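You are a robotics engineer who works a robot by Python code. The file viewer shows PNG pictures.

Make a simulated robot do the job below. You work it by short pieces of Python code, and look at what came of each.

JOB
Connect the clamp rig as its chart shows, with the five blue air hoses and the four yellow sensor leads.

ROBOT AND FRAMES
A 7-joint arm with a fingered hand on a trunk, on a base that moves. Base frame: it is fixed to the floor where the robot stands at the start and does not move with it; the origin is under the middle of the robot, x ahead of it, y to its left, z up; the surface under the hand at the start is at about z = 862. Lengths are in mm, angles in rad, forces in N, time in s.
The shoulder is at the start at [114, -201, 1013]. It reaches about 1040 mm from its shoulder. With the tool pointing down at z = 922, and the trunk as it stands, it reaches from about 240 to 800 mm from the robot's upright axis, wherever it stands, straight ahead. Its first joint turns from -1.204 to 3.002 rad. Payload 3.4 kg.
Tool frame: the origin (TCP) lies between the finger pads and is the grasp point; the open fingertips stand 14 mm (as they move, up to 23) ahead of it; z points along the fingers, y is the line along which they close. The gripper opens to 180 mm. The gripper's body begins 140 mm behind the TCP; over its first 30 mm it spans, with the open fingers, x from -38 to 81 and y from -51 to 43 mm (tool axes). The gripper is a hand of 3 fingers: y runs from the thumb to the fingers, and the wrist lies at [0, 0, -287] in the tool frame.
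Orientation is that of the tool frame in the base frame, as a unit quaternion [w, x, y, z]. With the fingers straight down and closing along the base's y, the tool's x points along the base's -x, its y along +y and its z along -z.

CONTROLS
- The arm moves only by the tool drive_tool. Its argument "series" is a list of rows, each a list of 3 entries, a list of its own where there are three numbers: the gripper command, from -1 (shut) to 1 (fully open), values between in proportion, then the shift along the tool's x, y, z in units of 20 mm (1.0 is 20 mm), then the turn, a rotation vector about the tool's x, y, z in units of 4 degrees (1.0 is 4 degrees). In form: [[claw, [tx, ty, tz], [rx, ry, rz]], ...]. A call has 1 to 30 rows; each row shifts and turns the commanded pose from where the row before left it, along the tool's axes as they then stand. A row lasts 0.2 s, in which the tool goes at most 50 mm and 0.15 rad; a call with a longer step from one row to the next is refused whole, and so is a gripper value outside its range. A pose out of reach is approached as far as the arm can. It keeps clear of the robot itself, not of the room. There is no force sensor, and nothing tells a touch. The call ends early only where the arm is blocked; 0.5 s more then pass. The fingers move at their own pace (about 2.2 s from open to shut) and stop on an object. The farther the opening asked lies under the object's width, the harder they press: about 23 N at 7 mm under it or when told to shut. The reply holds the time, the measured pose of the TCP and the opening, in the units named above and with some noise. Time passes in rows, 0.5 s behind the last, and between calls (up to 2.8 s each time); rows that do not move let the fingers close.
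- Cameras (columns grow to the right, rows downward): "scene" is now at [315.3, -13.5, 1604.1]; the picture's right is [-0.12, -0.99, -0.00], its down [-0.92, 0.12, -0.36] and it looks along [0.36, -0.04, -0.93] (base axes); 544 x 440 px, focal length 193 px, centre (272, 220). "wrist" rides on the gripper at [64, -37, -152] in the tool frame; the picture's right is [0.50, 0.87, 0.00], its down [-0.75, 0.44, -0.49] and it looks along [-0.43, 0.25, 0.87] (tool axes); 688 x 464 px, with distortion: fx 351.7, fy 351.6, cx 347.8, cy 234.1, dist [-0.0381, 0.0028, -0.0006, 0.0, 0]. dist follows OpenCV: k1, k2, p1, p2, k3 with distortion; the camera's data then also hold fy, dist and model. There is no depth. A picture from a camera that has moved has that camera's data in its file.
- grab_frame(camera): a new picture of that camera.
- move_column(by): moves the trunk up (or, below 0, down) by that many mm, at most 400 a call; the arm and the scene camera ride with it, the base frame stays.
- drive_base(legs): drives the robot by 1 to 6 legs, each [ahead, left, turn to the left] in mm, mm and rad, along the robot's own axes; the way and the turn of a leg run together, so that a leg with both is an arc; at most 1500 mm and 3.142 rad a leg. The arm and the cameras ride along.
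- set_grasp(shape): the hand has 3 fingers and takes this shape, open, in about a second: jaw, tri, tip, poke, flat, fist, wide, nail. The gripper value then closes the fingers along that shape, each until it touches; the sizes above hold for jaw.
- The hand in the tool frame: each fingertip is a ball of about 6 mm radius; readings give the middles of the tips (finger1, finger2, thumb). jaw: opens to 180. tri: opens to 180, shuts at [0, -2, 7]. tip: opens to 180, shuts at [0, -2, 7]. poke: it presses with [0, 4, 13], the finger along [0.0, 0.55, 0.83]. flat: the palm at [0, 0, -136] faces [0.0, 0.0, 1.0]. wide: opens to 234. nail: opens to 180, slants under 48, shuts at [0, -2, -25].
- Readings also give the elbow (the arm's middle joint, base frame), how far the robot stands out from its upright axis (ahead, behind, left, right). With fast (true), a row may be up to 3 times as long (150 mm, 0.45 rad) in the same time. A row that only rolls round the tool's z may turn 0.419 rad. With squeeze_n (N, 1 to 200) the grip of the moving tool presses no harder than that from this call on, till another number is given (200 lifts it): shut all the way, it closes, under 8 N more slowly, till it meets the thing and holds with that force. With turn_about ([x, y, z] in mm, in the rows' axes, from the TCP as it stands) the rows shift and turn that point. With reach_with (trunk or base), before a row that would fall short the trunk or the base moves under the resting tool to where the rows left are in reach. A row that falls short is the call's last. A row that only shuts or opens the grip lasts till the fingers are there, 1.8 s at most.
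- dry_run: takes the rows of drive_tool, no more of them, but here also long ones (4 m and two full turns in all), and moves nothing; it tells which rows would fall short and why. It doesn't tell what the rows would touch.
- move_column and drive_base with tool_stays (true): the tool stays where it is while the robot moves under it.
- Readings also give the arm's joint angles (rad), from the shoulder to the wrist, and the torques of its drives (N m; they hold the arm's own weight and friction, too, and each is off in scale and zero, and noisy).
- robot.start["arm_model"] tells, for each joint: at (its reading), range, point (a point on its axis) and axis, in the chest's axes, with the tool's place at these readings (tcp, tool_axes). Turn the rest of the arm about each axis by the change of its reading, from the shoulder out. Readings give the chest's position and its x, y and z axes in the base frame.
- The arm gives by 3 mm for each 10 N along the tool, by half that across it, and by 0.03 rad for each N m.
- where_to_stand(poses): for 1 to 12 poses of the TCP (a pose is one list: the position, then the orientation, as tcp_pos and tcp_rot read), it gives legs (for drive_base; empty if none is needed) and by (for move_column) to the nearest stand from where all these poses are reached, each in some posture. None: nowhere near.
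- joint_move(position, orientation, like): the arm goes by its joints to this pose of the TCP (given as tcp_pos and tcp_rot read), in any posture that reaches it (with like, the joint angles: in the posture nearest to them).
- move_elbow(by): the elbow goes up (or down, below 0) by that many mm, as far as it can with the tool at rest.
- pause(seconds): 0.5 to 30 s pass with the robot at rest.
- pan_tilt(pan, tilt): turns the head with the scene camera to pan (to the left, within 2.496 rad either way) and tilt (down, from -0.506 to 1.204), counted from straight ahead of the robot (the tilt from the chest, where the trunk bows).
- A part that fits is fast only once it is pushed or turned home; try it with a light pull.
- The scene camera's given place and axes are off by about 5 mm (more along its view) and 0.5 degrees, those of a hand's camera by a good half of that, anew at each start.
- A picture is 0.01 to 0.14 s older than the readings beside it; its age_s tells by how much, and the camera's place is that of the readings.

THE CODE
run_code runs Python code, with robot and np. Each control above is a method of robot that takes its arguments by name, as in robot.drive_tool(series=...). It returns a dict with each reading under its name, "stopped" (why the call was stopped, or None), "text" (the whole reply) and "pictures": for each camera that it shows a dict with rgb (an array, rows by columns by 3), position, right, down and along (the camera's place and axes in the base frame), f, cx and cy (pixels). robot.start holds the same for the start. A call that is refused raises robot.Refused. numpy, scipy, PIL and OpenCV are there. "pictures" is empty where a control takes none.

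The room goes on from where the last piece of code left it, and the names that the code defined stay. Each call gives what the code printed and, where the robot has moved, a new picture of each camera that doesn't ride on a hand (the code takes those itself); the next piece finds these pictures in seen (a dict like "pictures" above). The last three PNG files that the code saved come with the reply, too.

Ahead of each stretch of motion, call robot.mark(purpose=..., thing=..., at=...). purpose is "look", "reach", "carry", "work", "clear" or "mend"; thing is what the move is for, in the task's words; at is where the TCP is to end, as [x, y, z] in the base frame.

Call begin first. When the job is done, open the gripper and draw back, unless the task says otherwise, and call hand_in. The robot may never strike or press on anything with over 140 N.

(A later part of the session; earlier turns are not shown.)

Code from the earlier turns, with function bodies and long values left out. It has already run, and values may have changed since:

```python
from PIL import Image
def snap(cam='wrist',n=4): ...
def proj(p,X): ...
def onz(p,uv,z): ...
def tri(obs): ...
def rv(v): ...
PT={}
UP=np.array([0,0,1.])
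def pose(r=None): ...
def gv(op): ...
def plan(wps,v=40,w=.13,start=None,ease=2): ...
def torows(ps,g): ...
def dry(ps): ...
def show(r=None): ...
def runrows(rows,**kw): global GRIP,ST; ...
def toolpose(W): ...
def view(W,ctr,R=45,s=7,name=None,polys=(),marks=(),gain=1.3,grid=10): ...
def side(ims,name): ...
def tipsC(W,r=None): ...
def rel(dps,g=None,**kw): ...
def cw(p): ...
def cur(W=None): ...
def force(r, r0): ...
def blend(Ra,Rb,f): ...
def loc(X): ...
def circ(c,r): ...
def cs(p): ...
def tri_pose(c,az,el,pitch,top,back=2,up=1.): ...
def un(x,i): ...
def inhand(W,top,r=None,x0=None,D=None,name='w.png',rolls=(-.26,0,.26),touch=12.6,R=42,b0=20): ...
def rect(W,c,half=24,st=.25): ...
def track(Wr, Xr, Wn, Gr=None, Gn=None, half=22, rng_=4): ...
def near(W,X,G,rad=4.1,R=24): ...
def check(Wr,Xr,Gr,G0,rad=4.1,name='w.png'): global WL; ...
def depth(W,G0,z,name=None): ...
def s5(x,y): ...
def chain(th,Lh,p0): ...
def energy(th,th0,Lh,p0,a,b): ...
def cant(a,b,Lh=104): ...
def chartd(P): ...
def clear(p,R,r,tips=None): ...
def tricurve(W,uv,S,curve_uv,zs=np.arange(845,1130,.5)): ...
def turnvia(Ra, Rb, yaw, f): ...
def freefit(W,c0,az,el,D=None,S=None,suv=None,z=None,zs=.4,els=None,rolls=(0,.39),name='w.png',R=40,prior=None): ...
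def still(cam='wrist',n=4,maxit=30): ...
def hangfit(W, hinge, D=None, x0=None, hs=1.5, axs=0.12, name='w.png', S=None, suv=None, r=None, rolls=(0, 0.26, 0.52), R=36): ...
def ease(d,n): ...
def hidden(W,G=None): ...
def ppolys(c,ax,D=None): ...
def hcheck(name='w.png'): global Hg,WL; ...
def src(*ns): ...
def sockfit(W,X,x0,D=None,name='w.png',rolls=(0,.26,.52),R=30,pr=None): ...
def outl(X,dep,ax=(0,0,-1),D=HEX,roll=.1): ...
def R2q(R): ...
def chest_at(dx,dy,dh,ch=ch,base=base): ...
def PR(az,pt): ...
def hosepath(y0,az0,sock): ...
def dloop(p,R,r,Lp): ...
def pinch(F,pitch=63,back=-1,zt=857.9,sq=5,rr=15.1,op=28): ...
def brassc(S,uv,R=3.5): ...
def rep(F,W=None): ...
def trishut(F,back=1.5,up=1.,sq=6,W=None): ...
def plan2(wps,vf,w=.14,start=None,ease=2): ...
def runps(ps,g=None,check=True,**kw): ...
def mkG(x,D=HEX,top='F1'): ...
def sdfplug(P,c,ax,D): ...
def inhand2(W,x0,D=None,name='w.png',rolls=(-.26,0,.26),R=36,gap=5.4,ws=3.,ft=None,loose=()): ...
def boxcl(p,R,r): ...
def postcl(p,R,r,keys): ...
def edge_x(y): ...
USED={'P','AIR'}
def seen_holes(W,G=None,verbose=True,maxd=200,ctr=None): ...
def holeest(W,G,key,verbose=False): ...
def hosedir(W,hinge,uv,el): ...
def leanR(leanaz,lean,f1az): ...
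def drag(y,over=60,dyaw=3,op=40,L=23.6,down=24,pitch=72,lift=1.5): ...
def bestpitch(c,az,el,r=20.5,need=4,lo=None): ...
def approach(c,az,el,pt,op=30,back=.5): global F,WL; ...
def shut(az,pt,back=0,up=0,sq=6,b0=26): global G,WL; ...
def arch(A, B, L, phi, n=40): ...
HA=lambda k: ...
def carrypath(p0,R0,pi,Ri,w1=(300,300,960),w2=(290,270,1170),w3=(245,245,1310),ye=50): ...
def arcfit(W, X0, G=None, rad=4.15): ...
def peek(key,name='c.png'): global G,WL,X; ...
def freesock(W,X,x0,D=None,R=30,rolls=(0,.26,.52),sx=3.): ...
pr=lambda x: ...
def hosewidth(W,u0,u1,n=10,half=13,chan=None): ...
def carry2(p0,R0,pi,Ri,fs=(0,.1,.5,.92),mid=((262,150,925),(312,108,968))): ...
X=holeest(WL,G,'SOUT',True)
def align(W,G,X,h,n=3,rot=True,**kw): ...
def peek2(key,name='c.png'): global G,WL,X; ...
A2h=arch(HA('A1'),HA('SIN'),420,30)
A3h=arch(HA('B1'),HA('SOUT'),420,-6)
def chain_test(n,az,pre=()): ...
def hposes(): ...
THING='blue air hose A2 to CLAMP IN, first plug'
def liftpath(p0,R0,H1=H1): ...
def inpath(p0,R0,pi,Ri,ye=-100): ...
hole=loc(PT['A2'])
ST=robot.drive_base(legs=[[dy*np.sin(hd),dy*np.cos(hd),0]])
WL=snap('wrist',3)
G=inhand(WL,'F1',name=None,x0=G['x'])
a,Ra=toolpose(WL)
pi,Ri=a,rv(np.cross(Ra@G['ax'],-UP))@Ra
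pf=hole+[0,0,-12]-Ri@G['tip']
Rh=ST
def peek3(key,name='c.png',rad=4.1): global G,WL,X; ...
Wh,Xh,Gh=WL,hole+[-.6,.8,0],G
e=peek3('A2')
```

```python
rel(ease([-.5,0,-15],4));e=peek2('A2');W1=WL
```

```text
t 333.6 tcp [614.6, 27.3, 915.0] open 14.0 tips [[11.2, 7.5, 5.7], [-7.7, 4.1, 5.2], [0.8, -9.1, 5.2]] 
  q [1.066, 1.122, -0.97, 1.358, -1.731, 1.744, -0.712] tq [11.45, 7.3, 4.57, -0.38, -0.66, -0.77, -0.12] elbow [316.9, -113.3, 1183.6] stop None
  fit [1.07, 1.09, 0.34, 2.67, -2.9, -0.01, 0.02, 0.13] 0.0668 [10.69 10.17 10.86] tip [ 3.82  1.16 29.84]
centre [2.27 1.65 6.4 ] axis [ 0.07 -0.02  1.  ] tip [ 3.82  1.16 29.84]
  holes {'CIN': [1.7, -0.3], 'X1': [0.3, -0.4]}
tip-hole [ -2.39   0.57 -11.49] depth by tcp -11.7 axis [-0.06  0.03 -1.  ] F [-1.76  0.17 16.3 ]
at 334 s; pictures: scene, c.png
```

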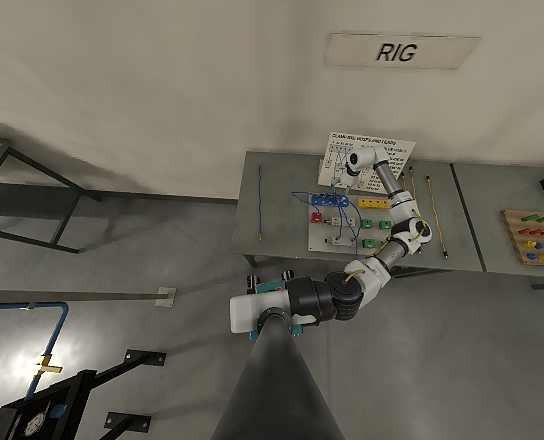

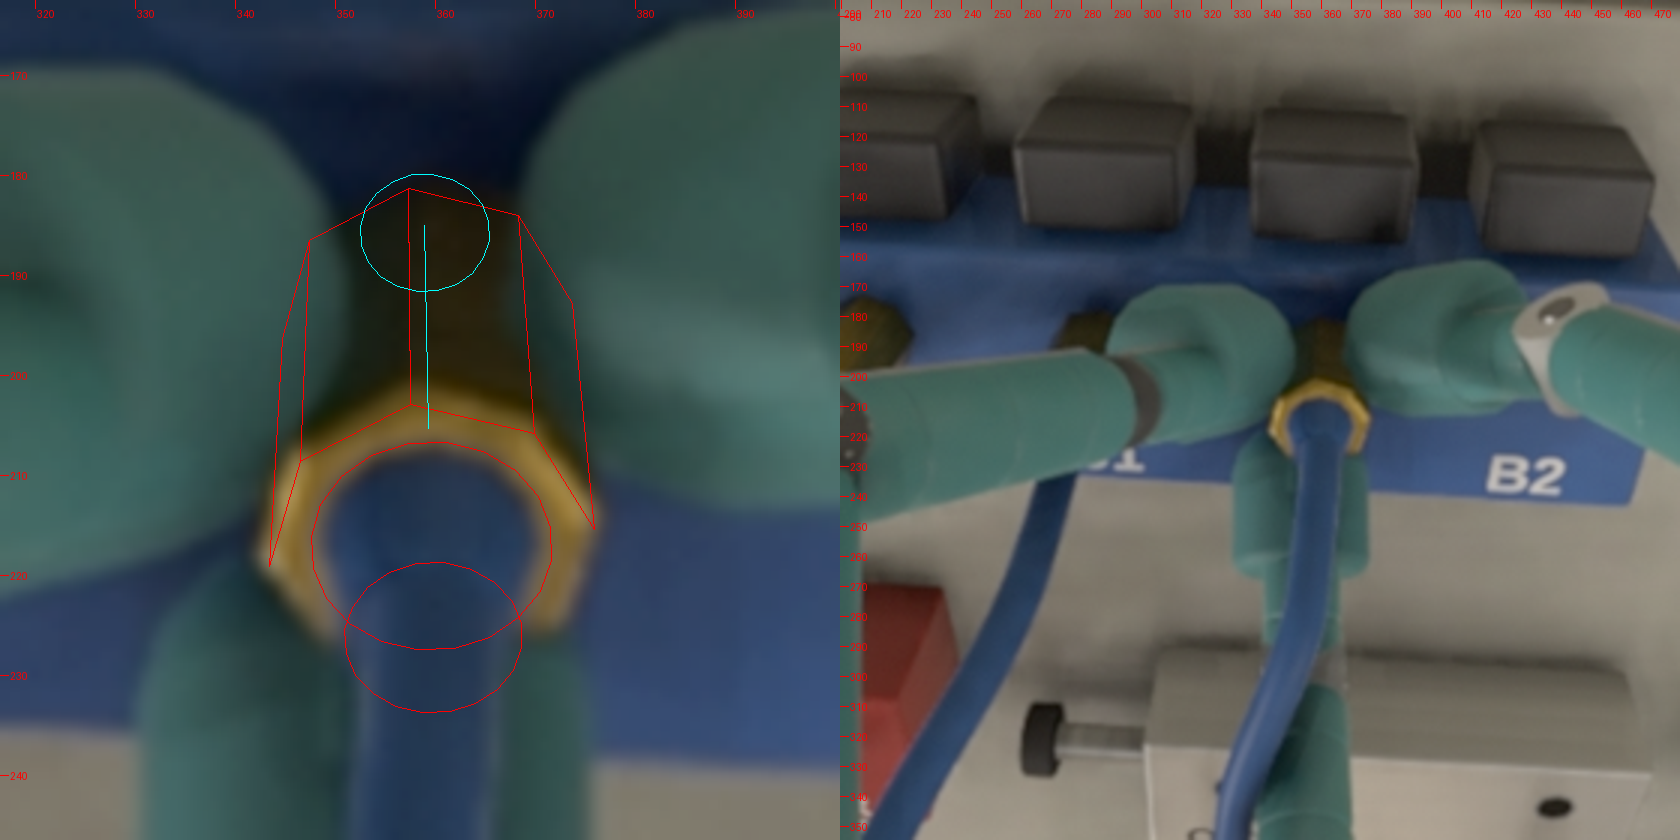

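```python
rel(ease([0,0,11.5],3));e=peek2('A2');side([view(cw(W1),(300,200),120,3.5,None,gain=1.7),view(cw(WL),(300,200),120,3.5,None,gain=1.7)],'a.png')
```

```text
t 334.7 tcp [614.0, 26.8, 917.8] open 14.1 tips [[11.2, 7.5, 5.7], [-7.7, 4.1, 5.2], [-0.3, -8.9, 5.8]] 
  q [1.068, 1.126, -0.969, 1.368, -1.73, 1.751, -0.705] tq [21.17, 9.95, 10.66, 1.17, 0.71, 0.2, -0.07] elbow [317.1, -110.8, 1184.6] stop None
  fit [2.57, 1.25, -0.12, 2.85, -3.62, -0.01, -0.04, 0.17] 0.065 [10.84 10.21 10.62] tip [ 4.15  0.64 31.48]
centre [2.4  1.34 8.06] axis [ 0.07 -0.03  1.  ] tip [ 4.15  0.64 31.48]
  holes {'CIN': [1.0, -0.3], 'X1': [0.1, -0.8]}
tip-hole [ -1.78   0.7  -11.19] depth by tcp -10.6 axis [-0.05  0.03 -1.  ] F [-0.89  1.35 -2.95]
at 335 s; pictures: scene, c.png, a.png
```

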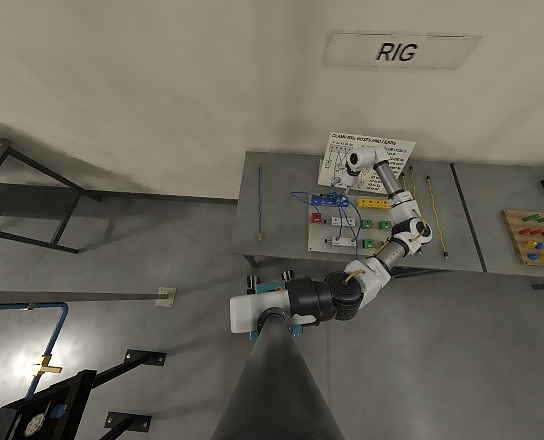

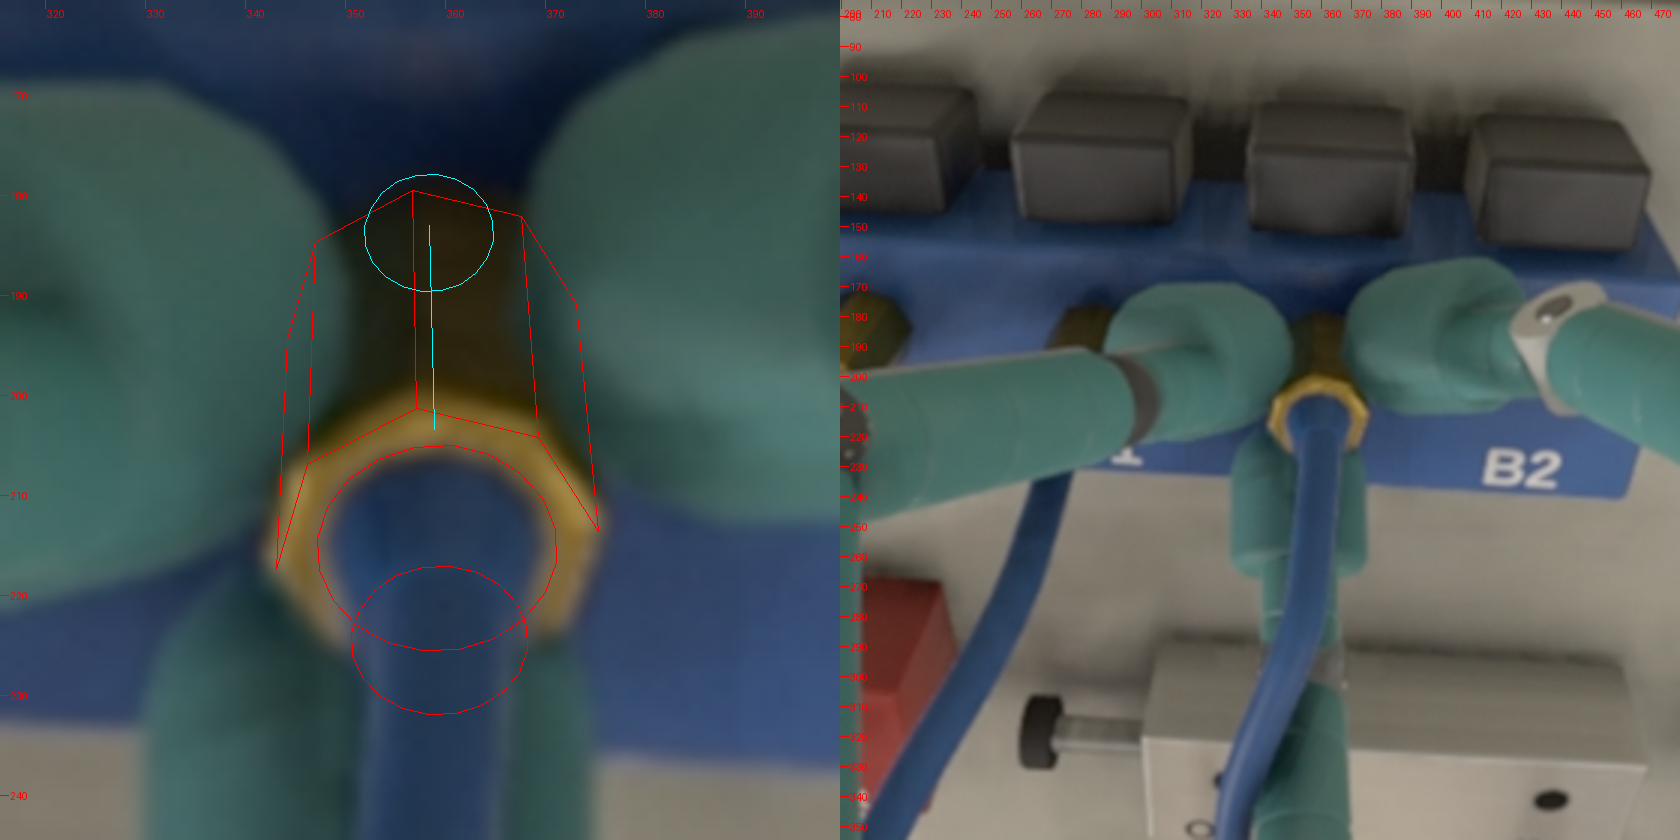

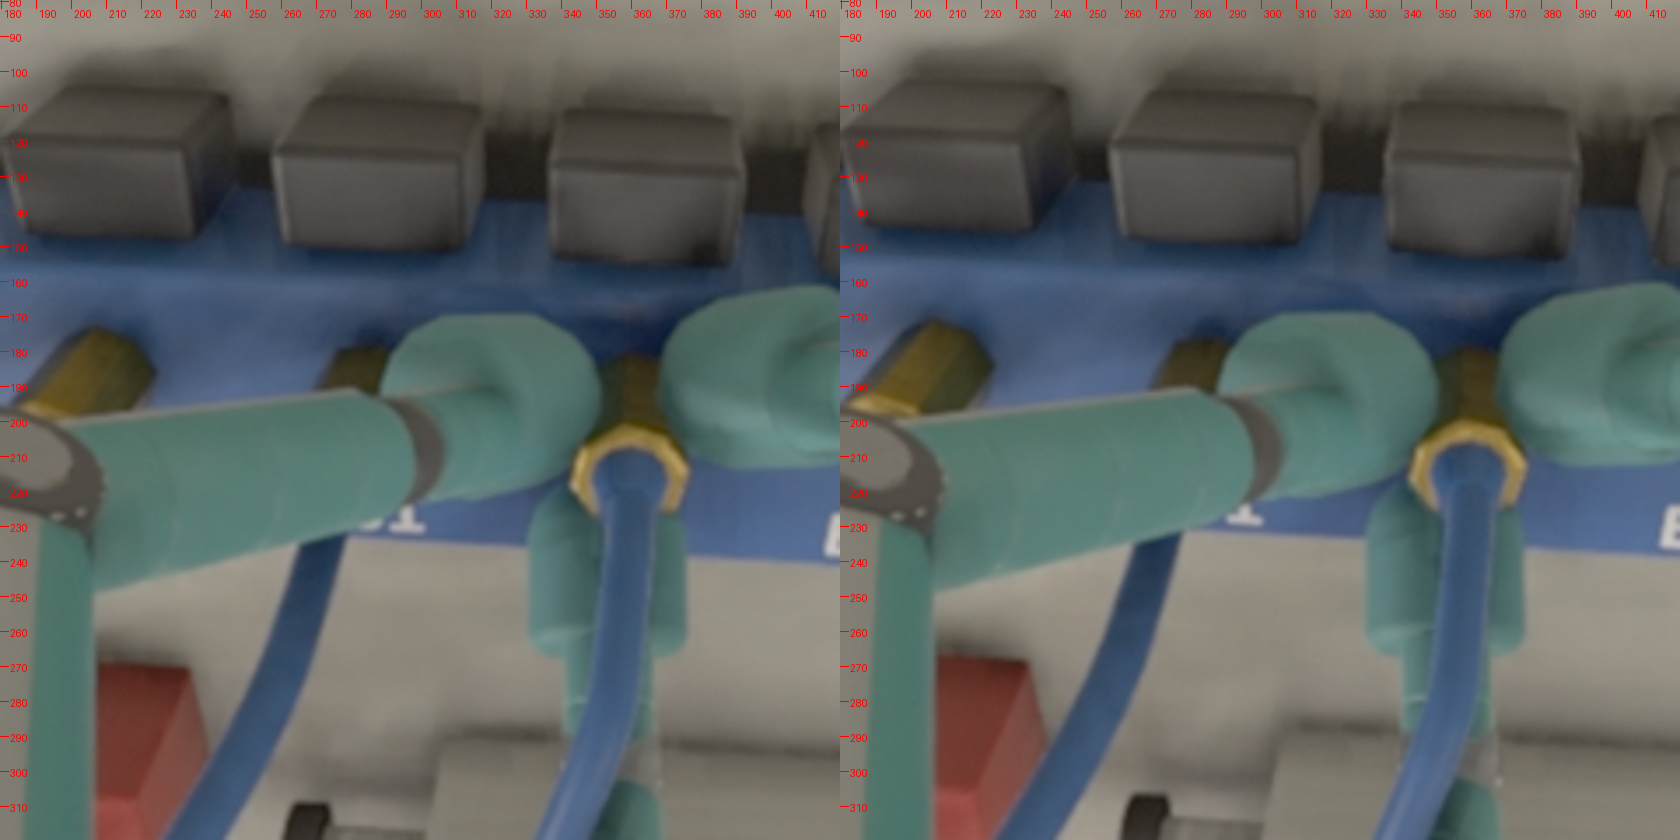

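```python
W2=WL;rel([[0,0,2.0]]);e=peek2('A2');side([view(cw(W2),(330,190),60,7,None,gain=1.7),view(cw(WL),(330,190),60,7,None,gain=1.7)],'a.png')
S=snap('scene',6);view(cs(S),(345,228),42,11,'b.png',gain=1.4,polys=[(A2h,'yellow'),(A3h,'red')],marks=[tuple(proj(cs(S),[edge_x(y),y,851])) for y in (50,0,-50,-100)])
```

```text
t 335.1 tcp [614.0, 26.8, 918.1] open 13.5 tips [[11.2, 7.5, 5.7], [-7.7, 4.1, 5.2], [-0.3, -8.9, 5.8]] 
  q [1.07, 1.127, -0.969, 1.37, -1.73, 1.752, -0.703] tq [23.1, 10.8, 12.02, 1.6, 1.17, 0.39, -0.03] elbow [318.7, -112.4, 1184.3] stop None
  fit [3.13, 1.36, 0.01, 3.56, -3.33, -0.02, -0.01, 0.21] 0.0626 [10.7  10.19 10.79] tip [ 4.44  1.08 32.01]
centre [2.5  1.53 8.6 ] axis [ 0.08 -0.02  1.  ] tip [ 4.44  1.08 32.01]
  holes {'CIN': [1.0, -0.3], 'X1': [0.2, -0.8]}
tip-hole [ -1.91   0.18 -11.41] depth by tcp -10.9 axis [-0.05  0.02 -1.  ] F [-0.55  1.29 -7.3 ]
at 335 s; pictures: scene, c.png, a.png, b.png
```

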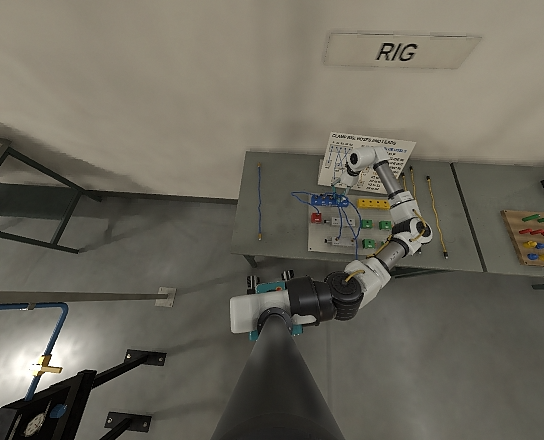

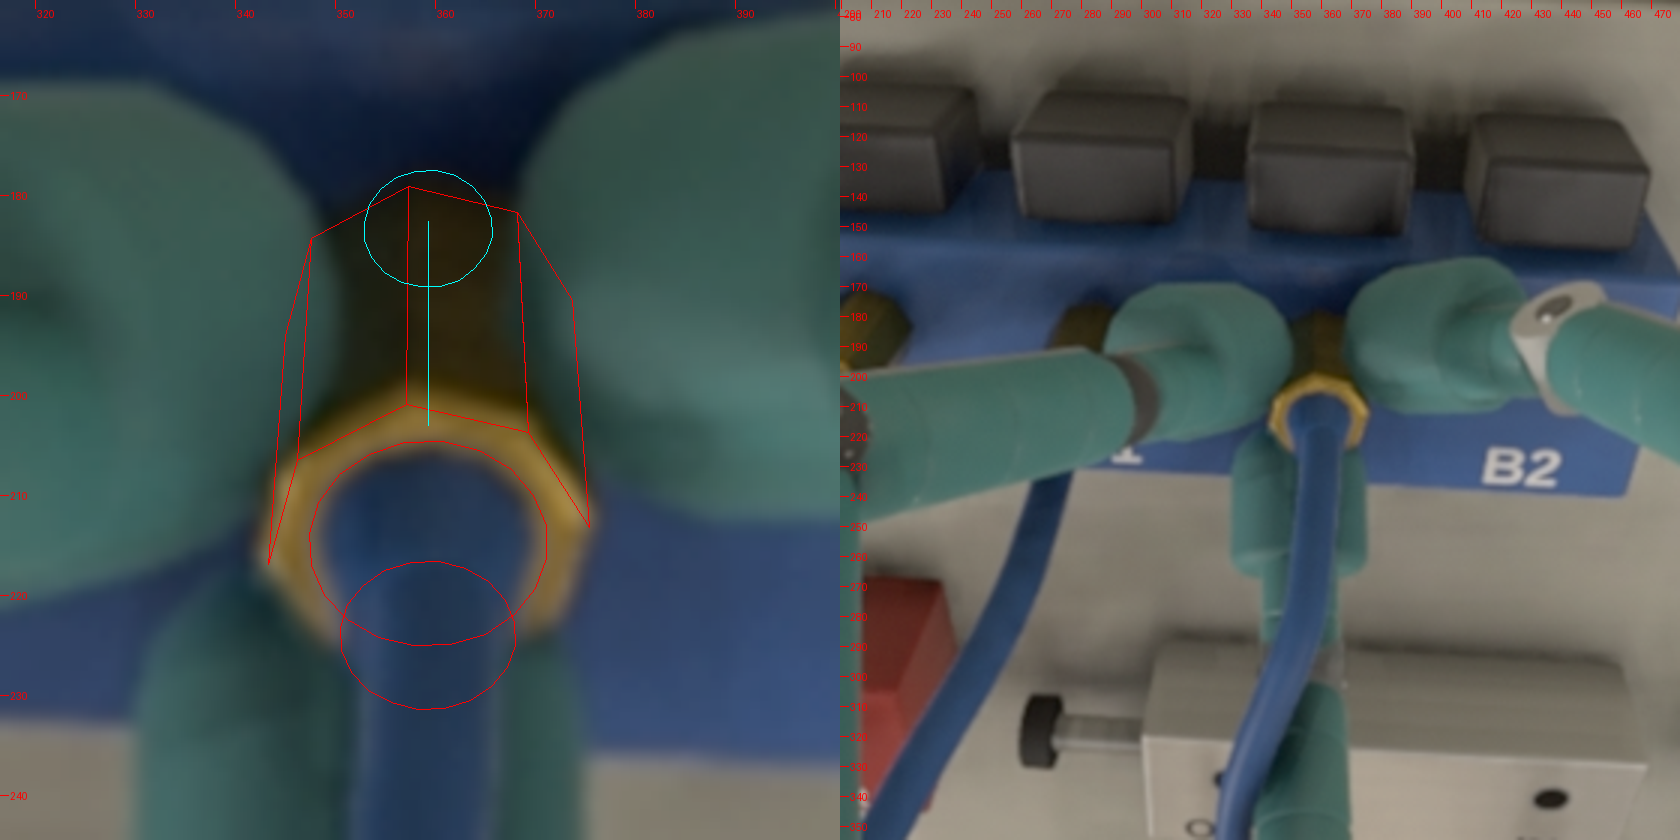

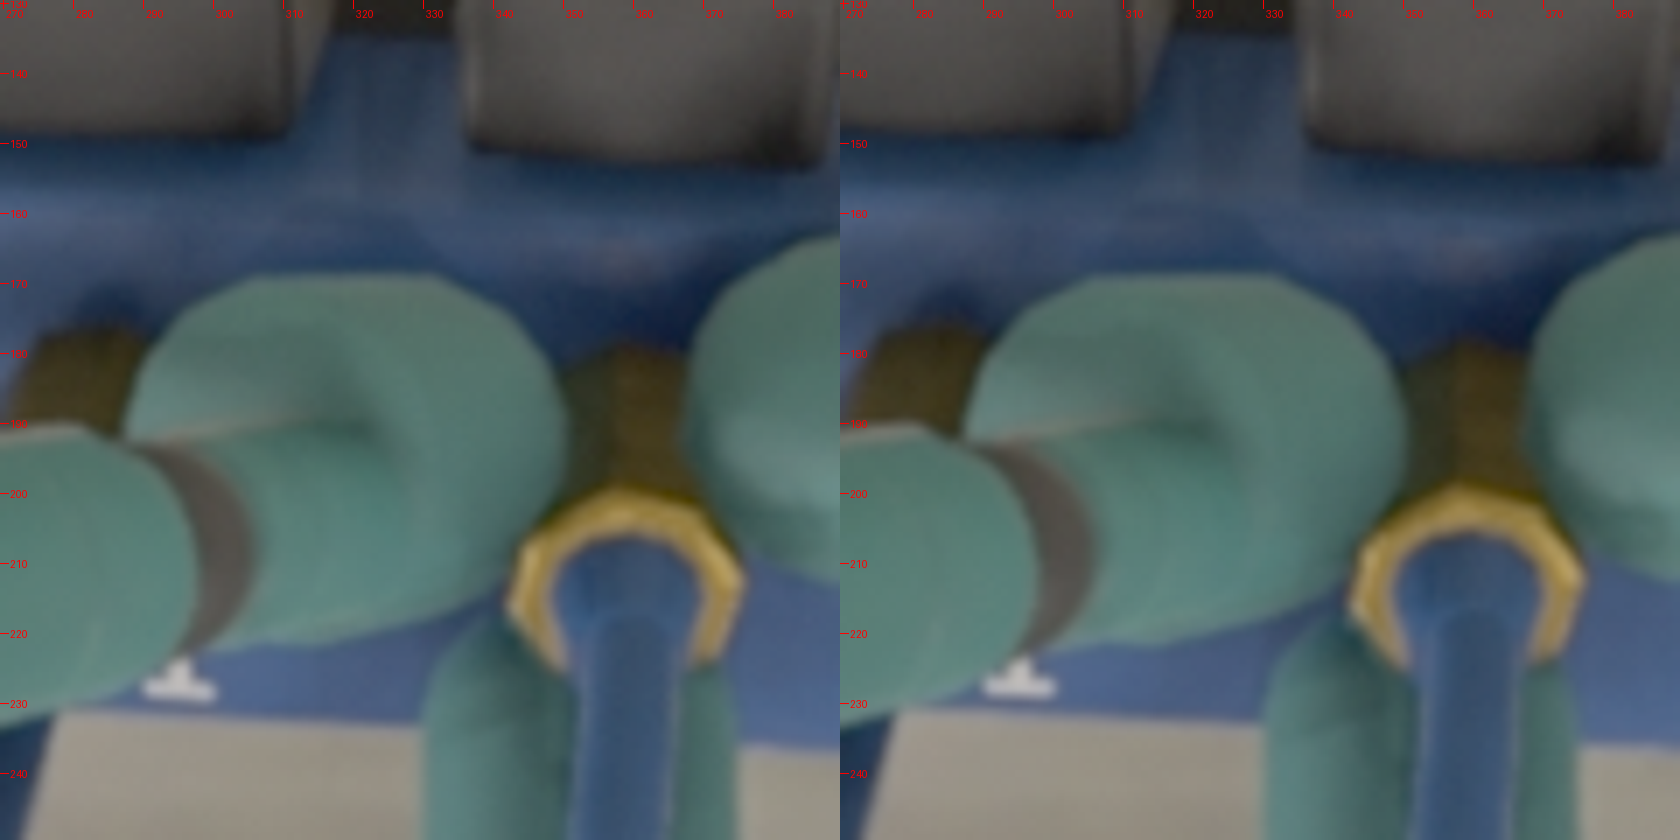

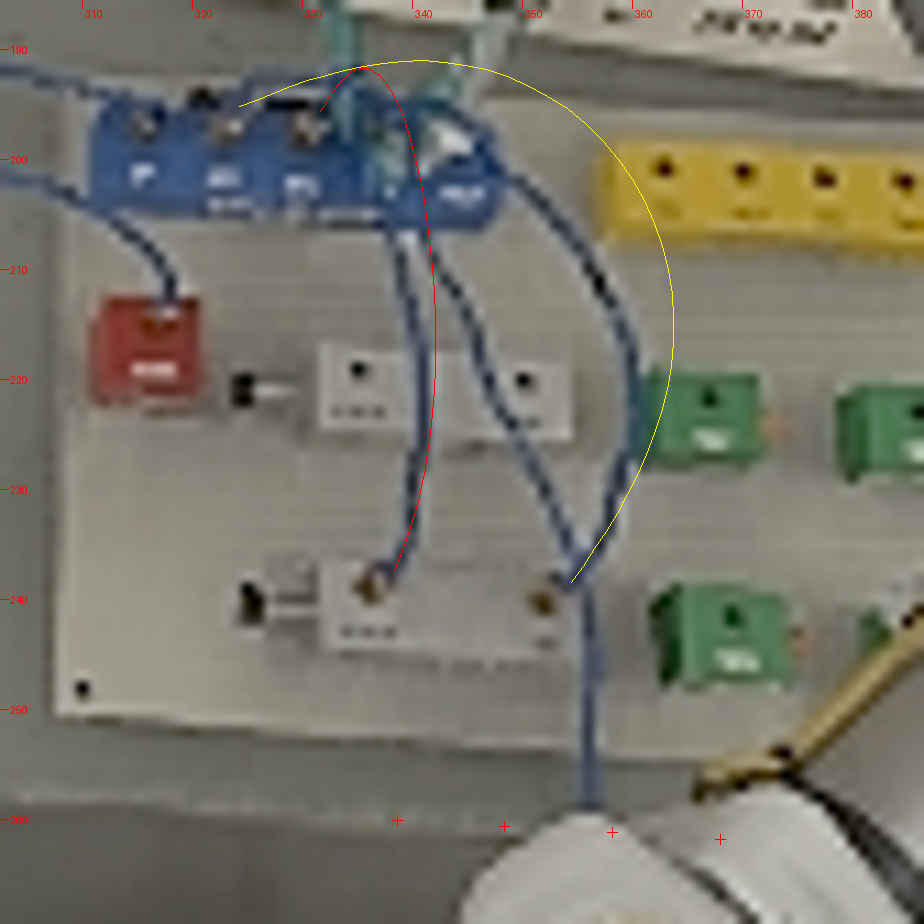

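```python
USED.add('A2');A2h=arch(HA('A1'),HA('SIN'),420,22)
p0,R0=pose();pe,Re=np.array([240,-40,882.]),PR(176,80)
wps=[(p0+[0,-1,12],R0),(p0+[1,-5,27],R0),(p0+[3,-32,46],R0),((590,-72,1030),PR(285,98)),((450,-122,1075),PR(250,94)),((285,-88,1020),PR(200,85)),((238,-48,935),PR(180,80)),(pe,Re)]
ps=plan2(wps,lambda p,f:min(np.interp(np.linalg.norm(p-p0),[0,100],[10,40]),np.interp(np.linalg.norm(p-pe),[0,100],[20,40])),start=(p0,R0))
t=dry(ps+[tri_pose([240,-40,810],176,-50,80,'F1',0,0)]);print(len(ps),t);print([dloop(p,R,18,A2h) for p,R in ps]);print([min(clear(p,R,18).values(),default=99) for p,R in ps])
assert t.startswith('every')
robot.mark(purpose='clear',thing=THING,at=(p0+[3,-32,46]).tolist())
rows=[[gv(23),(R0.T@[0,0,-3]/20).tolist(),[0,0,0]],[gv(23),[0,0,0],[0,0,0]]]+torows(ps,[gv(23)]*9+[gv(33)]*40)
runrows(rows[:8]);THING='blue air hose A2 to CLAMP IN, free plug';W1=snap('wrist',1)
robot.mark(purpose='reach',thing=THING,at=pe.tolist()) if False else None
Image.fromarray(W1['rgb']).resize((1376,928),Image.BICUBIC).save('a.png');show();rows_left=rows[8:]
```

```text
25 every row is in reach
fingertips at the last pose, as now bent (base frame): [[227.0, -38.0, 817.0], [245.0, -32.0, 814.0], [244.0, -47.0, 814.0]]
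[-2.0, -3.0, -4.0, -4.0, 5.0, 17.0, 33.0, 45.0, 49.0, 54.0, 59.0, 63.0, 67.0, 71.0, 76.0, 82.0, 90.0, 98.0, 105.0, 108.0, 102.0, 96.0, 89.0, 84.0, 82.0]
[6.1, 9.4, 17.2, 99, 99, 99, 99, 99, 99, 99, 99, 99, 99, 99, 99, 99, 99, 99, 99, 99, 99, 99, 99, 99, 99]
t 337.3 tcp [603.0, -36.6, 993.9] open 23.0 tips [[15.2, 8.8, 7.2], [-15.4, 8.7, 7.2], [-0.4, -18.3, 7.3]] 
  q [1.131, 1.258, -0.901, 1.347, -1.655, 1.827, -0.733] tq [17.66, 9.32, 9.57, 0.53, 0.76, 0.37, -0.11] elbow [280.4, -139.1, 1215.4] stop None
at 337 s; pictures: scene, a.png
```

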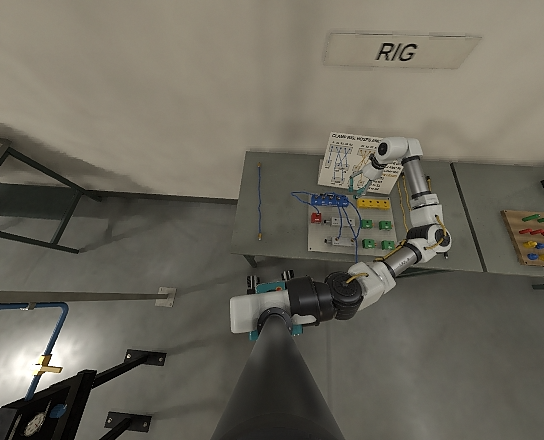

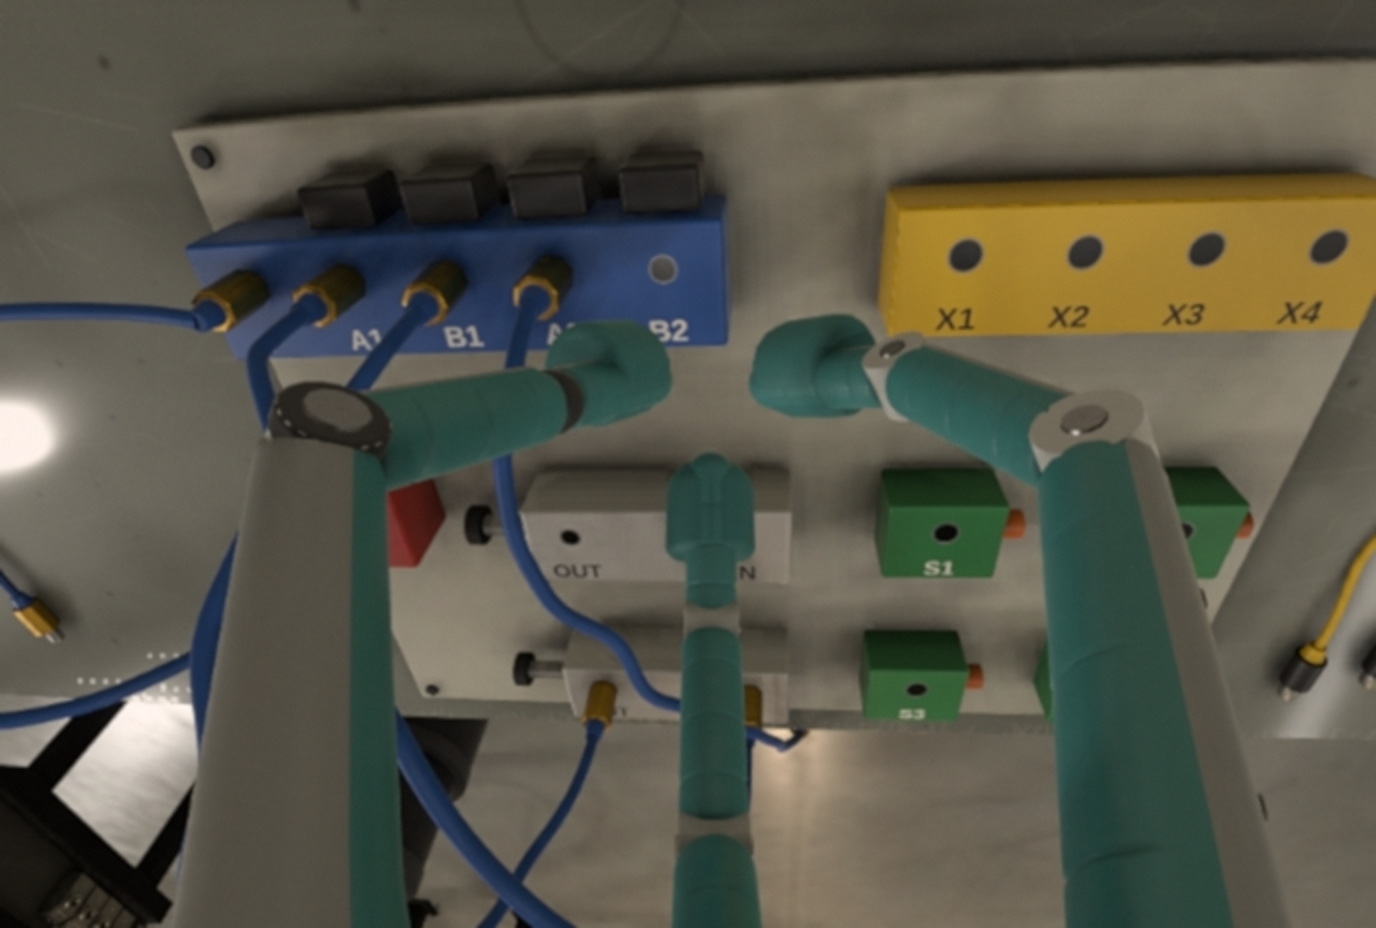

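```python
robot.mark(purpose='reach',thing=THING,at=pe.tolist())
runrows(rows_left);show()
WL=still(maxit=4);S=snap('scene',4)
view(cw(WL),(320,230),150,5,'a.png',gain=1.4,polys=[(np.array([[edge_x(y),y,851] for y in range(-160,100,20)]),'yellow')])
view(cs(S),(345,240),42,11,'b.png',gain=1.4)
```

```text
t 342.0 tcp [239.1, -39.1, 882.2] open 32.7 tips [[20.1, 10.6, 7.6], [-20.0, 11.1, 7.0], [-0.3, -23.8, 6.4]] 
  q [0.955, 2.096, -1.517, 2.253, -1.58, 1.147, 1.386] tq [-0.7, 10.85, 7.19, -0.41, 0.71, 0.44, -0.14] elbow [15.8, -158.4, 1364.1] stop None
at 342 s; pictures: scene, a.png, b.png
```

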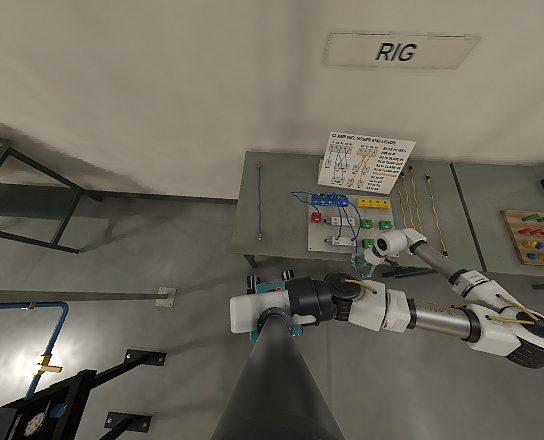

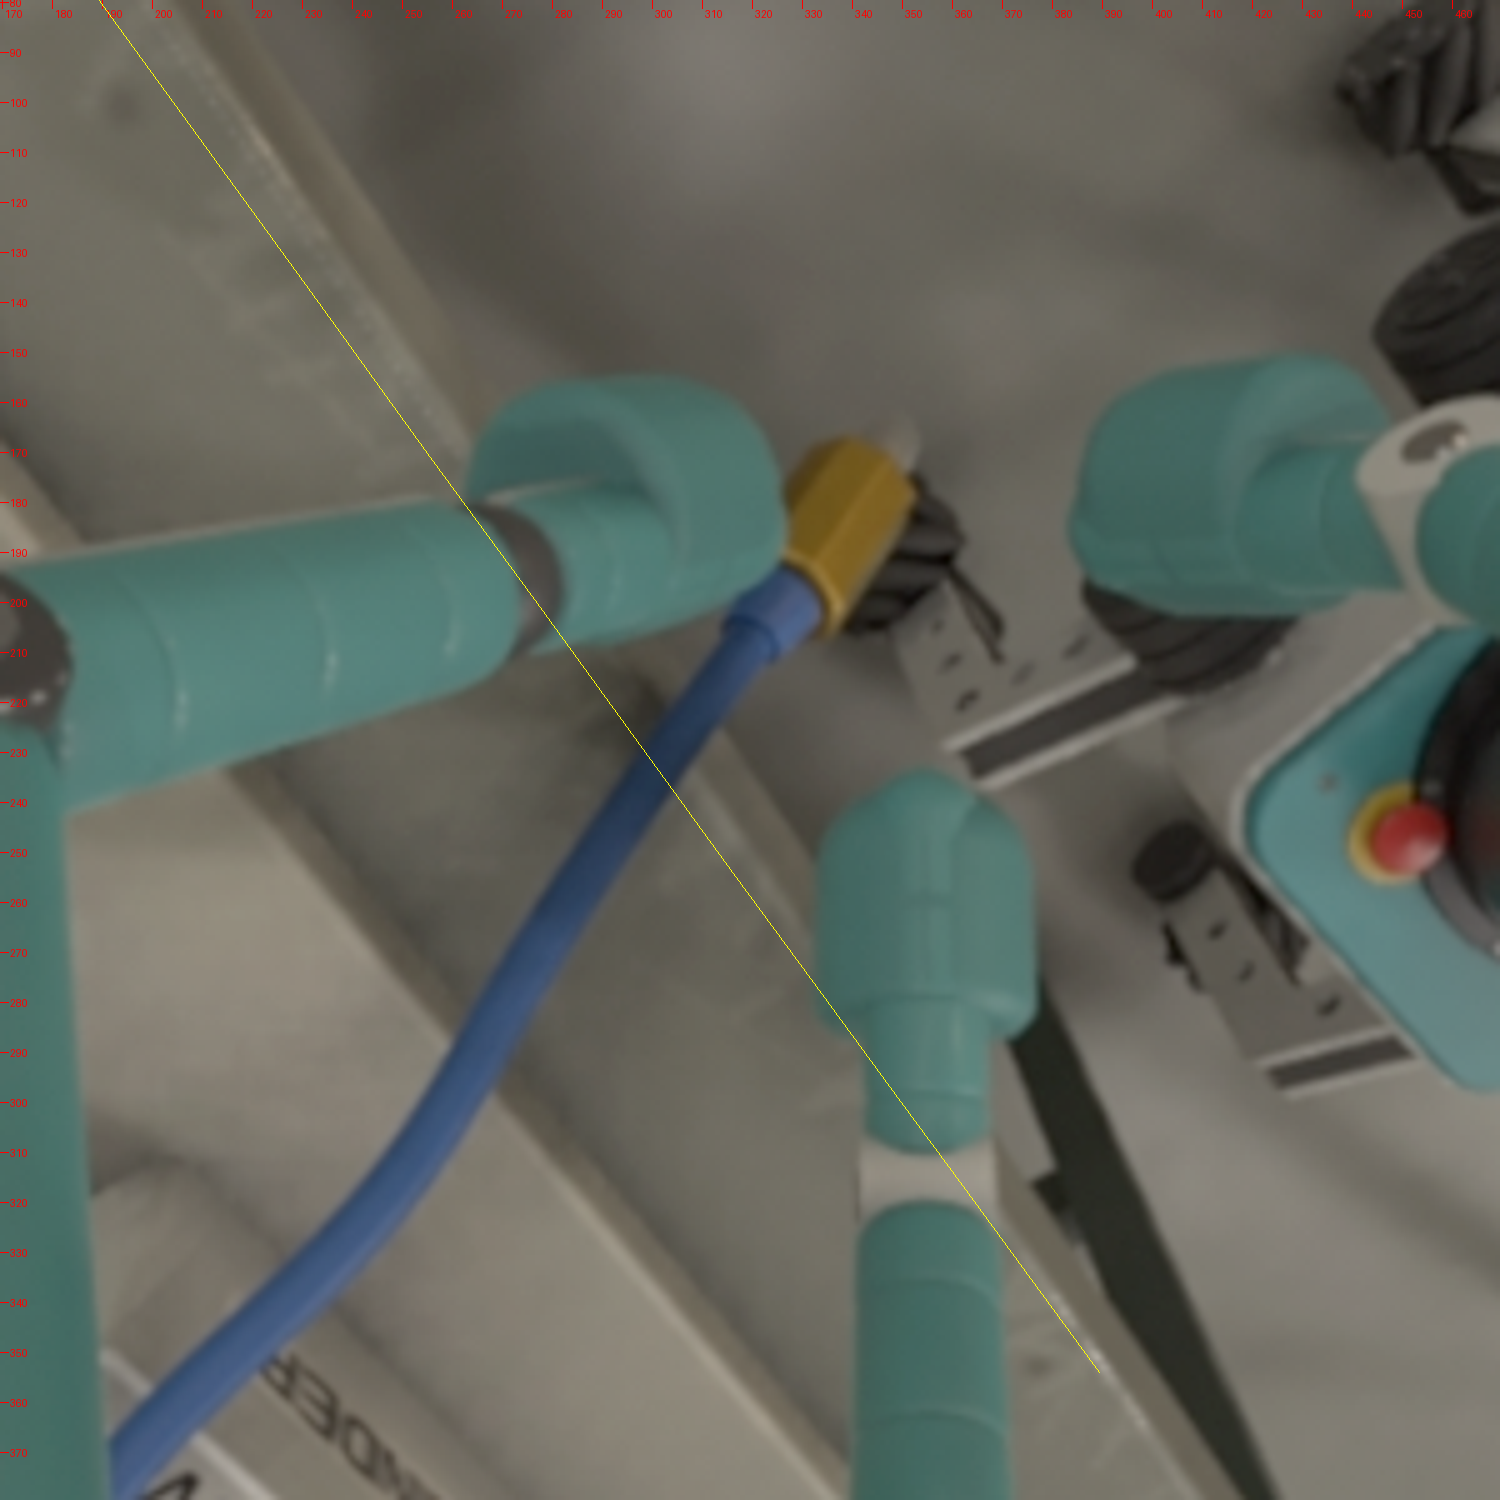

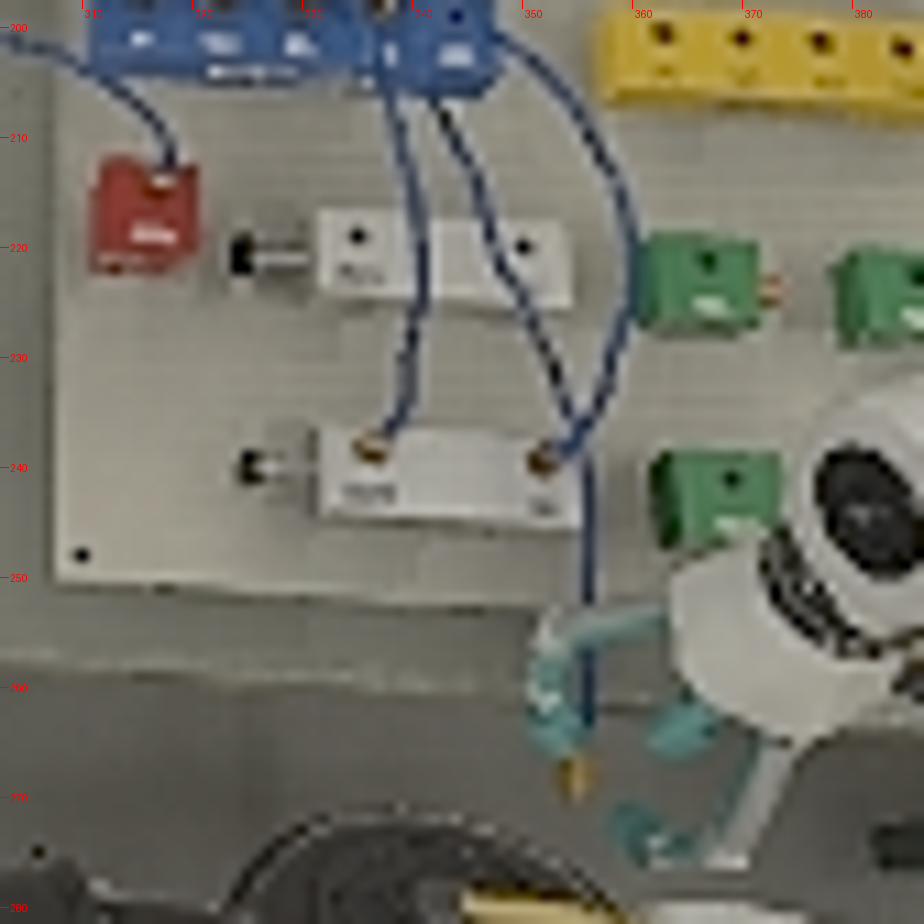

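```python
WL=snap('wrist',8);S=snap('scene',10);Wc=cw(WL)
for uv in ((207,88),(232,121),(258,160),(316,245),(330,264),(385,345),(402,368)): 
    P=onz(Wc,uv,851);print(P.round(1),round(P[0]-edge_x(P[1]),1))
suv=brassc(S,(354.8,268));print(suv,tri([(Wc,(337,186)),(cs(S),suv)]))
F=freefit(WL,tri([(Wc,(337,186)),(cs(S),suv)])[0],180,-50,name=None);print(F['c'],F['az'],F['el'])
for uv in((305,228),(290,252),(270,285)): print(onz(Wc,uv,855))
side([F['im'],view(Wc,(290,200),100,4,None,gain=1.6)],'a.png')
```

```text
[ 262.6 -124.   851. ] -4.5
[ 263.3 -105.7  851. ] -5.2
[265.8 -83.2 851. ] -4.5
[271.6 -24.3 851. ] -3.2
[272.6  -8.5 851. ] -3.3
[280.6  70.5 851. ] -1.3
[282.6  98.8 851. ] -1.4
[355.03 268.09] (array([240.68, -38.42, 825.5 ]), [1.6601662174026703, 1.6601662174026648])
  fit [244.53, -38.09, 824.12, 181.65, -47.61, 0.03, -0.33, 0.19] 0.0366
  fit [244.53, -38.01, 823.85, 181.75, -47.5, 0.82, -0.38, 0.2] 0.036
[244.53 -38.01 823.85] 181.75256759684288 -47.4990368063176
[269.1  -38.59 855.  ]
[285.1  -31.89 855.  ]
[308.18 -21.88 855.  ]
at 342 s; pictures: a.png
```

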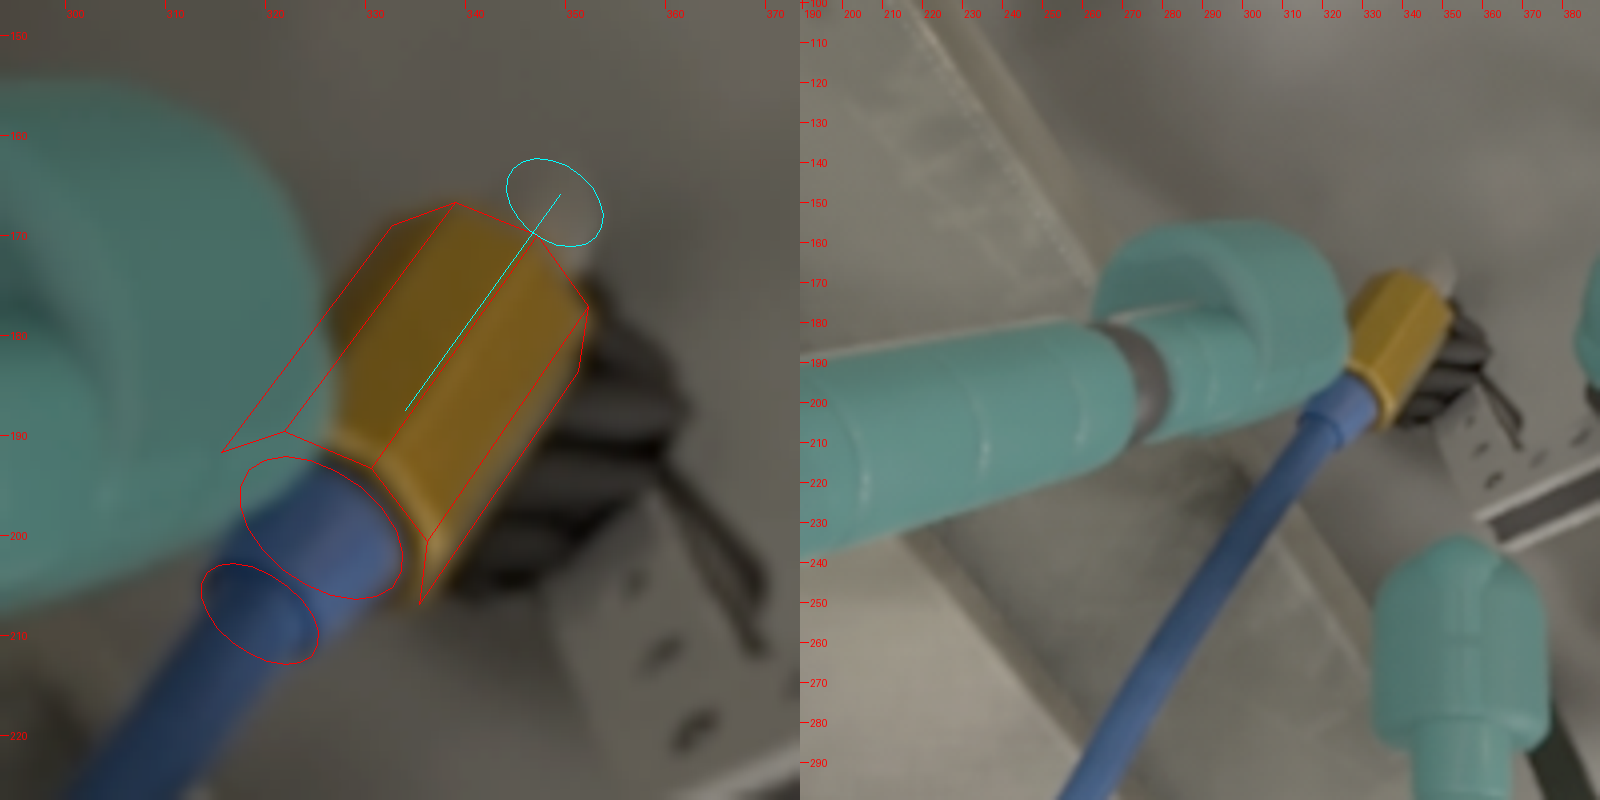

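```python
def edge_x(y): return np.minimum(274.6+0.076*(np.array(y)+26),274.0+0.091*np.array(y))
c=np.array([244.3,-38.3,825.5])
for pt in (86,90,93,96):
    for up,back in ((1.5,1),(2.5,1.5),(3.5,1.5)):
        pg,Rg=tri_pose(c,176,-48,pt,'F1',back=back,up=up)
        print(pt,up,back,clear(pg,Rg,20).get('table'),clear(pg,Rg,17).get('table'),clear(pg,Rg,12).get('table'),end=' | ')
    print()
print(dry([pose(),tri_pose(c,176,-48,93,'F1',back=1.5,up=2.5)]))
```

```text
86 1.5 1 -2.7 -1.4 0.9 | 86 2.5 1.5 -1.8 -0.6 1.6 | 86 3.5 1.5 -0.8 0.4 2.6 | 
90 1.5 1 -0.4 0.9 3.1 | 90 2.5 1.5 0.5 1.7 3.8 | 90 3.5 1.5 1.3 2.7 4.8 | 
93 1.5 1 1.3 2.6 4.7 | 93 2.5 1.5 2.0 3.3 5.5 | 93 3.5 1.5 2.9 4.2 6.5 | 
96 1.5 1 2.8 4.2 6.4 | 96 2.5 1.5 3.5 4.8 7.1 | 96 3.5 1.5 4.4 5.7 8.0 | 
every row is in reach
fingertips at the last pose, as now bent (base frame): [[221.0, -37.0, 827.0], [256.0, -20.0, 829.0], [254.0, -59.0, 829.0]]
at 342 s; pictures: scene
```

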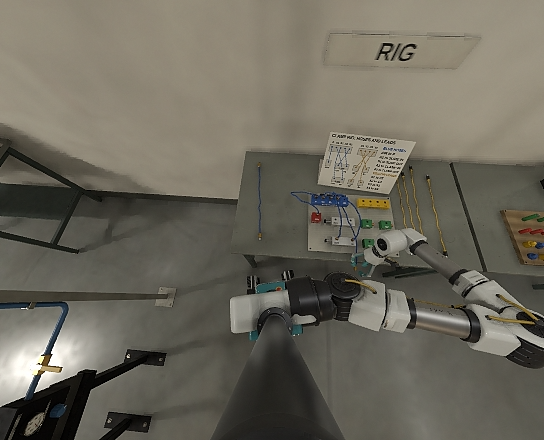

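```python
pt=93;pg,Rg=tri_pose(c,177,-48,pt,'F1',back=1.,up=3)
ps=plan([(pg-Rg[:,2]*20+[-1,0,0],blend(cur(WL)[1],Rg,.85)),(pg,Rg)],v=14,w=.1,start=cur(WL),ease=1);print([min(clear(p,R,19).values(),default=99) for p,R in ps])
runps(ps,g=gv(27));Wo,Fo=WL,F
WL=snap('wrist',6);S=snap('scene',8);F=freefit(WL,c,F['az'],F['el'],name=None,rolls=(0.03,));print(F['c'],F['az'],F['el']);rep(F)
print(clear(*toolpose(WL),19,ST['fingertips']))
side([F['im'],view(cw(WL),(330,215),90,4.5,None,gain=1.4)],'a.png')
view(cs(S),c,16,26,'b.png',gain=1.4,marks=[tuple(proj(cs(S),c))+('red',),tuple(proj(cs(S),F['c']))+('yellow',)]+[tuple(proj(cs(S),t))+('white',) for t in tipsC(WL)])
```

```text
[99, 21.4, 14.9, 9.6, 4.9, 2.6]
t 343.6 tcp [242.9, -37.7, 835.7] open 26.4 tips [[17.3, 9.5, 8.0], [-16.9, 9.8, 6.4], [0.1, -19.9, 8.7]] 
  q [0.981, 2.154, -1.724, 2.328, -1.859, 0.808, 1.48] tq [-2.84, 10.56, 6.0, 0.47, 0.59, 0.24, -0.13] elbow [-9.0, -149.1, 1368.4] stop None
  rows 5 err [0.54 0.5  0.16] [-0.35 -0.31 -0.05]
  fit [245.99, -38.04, 823.69, 182.37, -46.58, 0.1, -0.12, 0.09] 0.0289
[245.99 -38.04 823.69] 182.37496815596282 -46.57677729819121
along [ 12.6 -11.   -7.3] dist [17.7 16.6 17.8] centre off [ 1.85 -0.15 -4.35]
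{'table': 0.8}
at 344 s; pictures: scene, a.png, b.png
```

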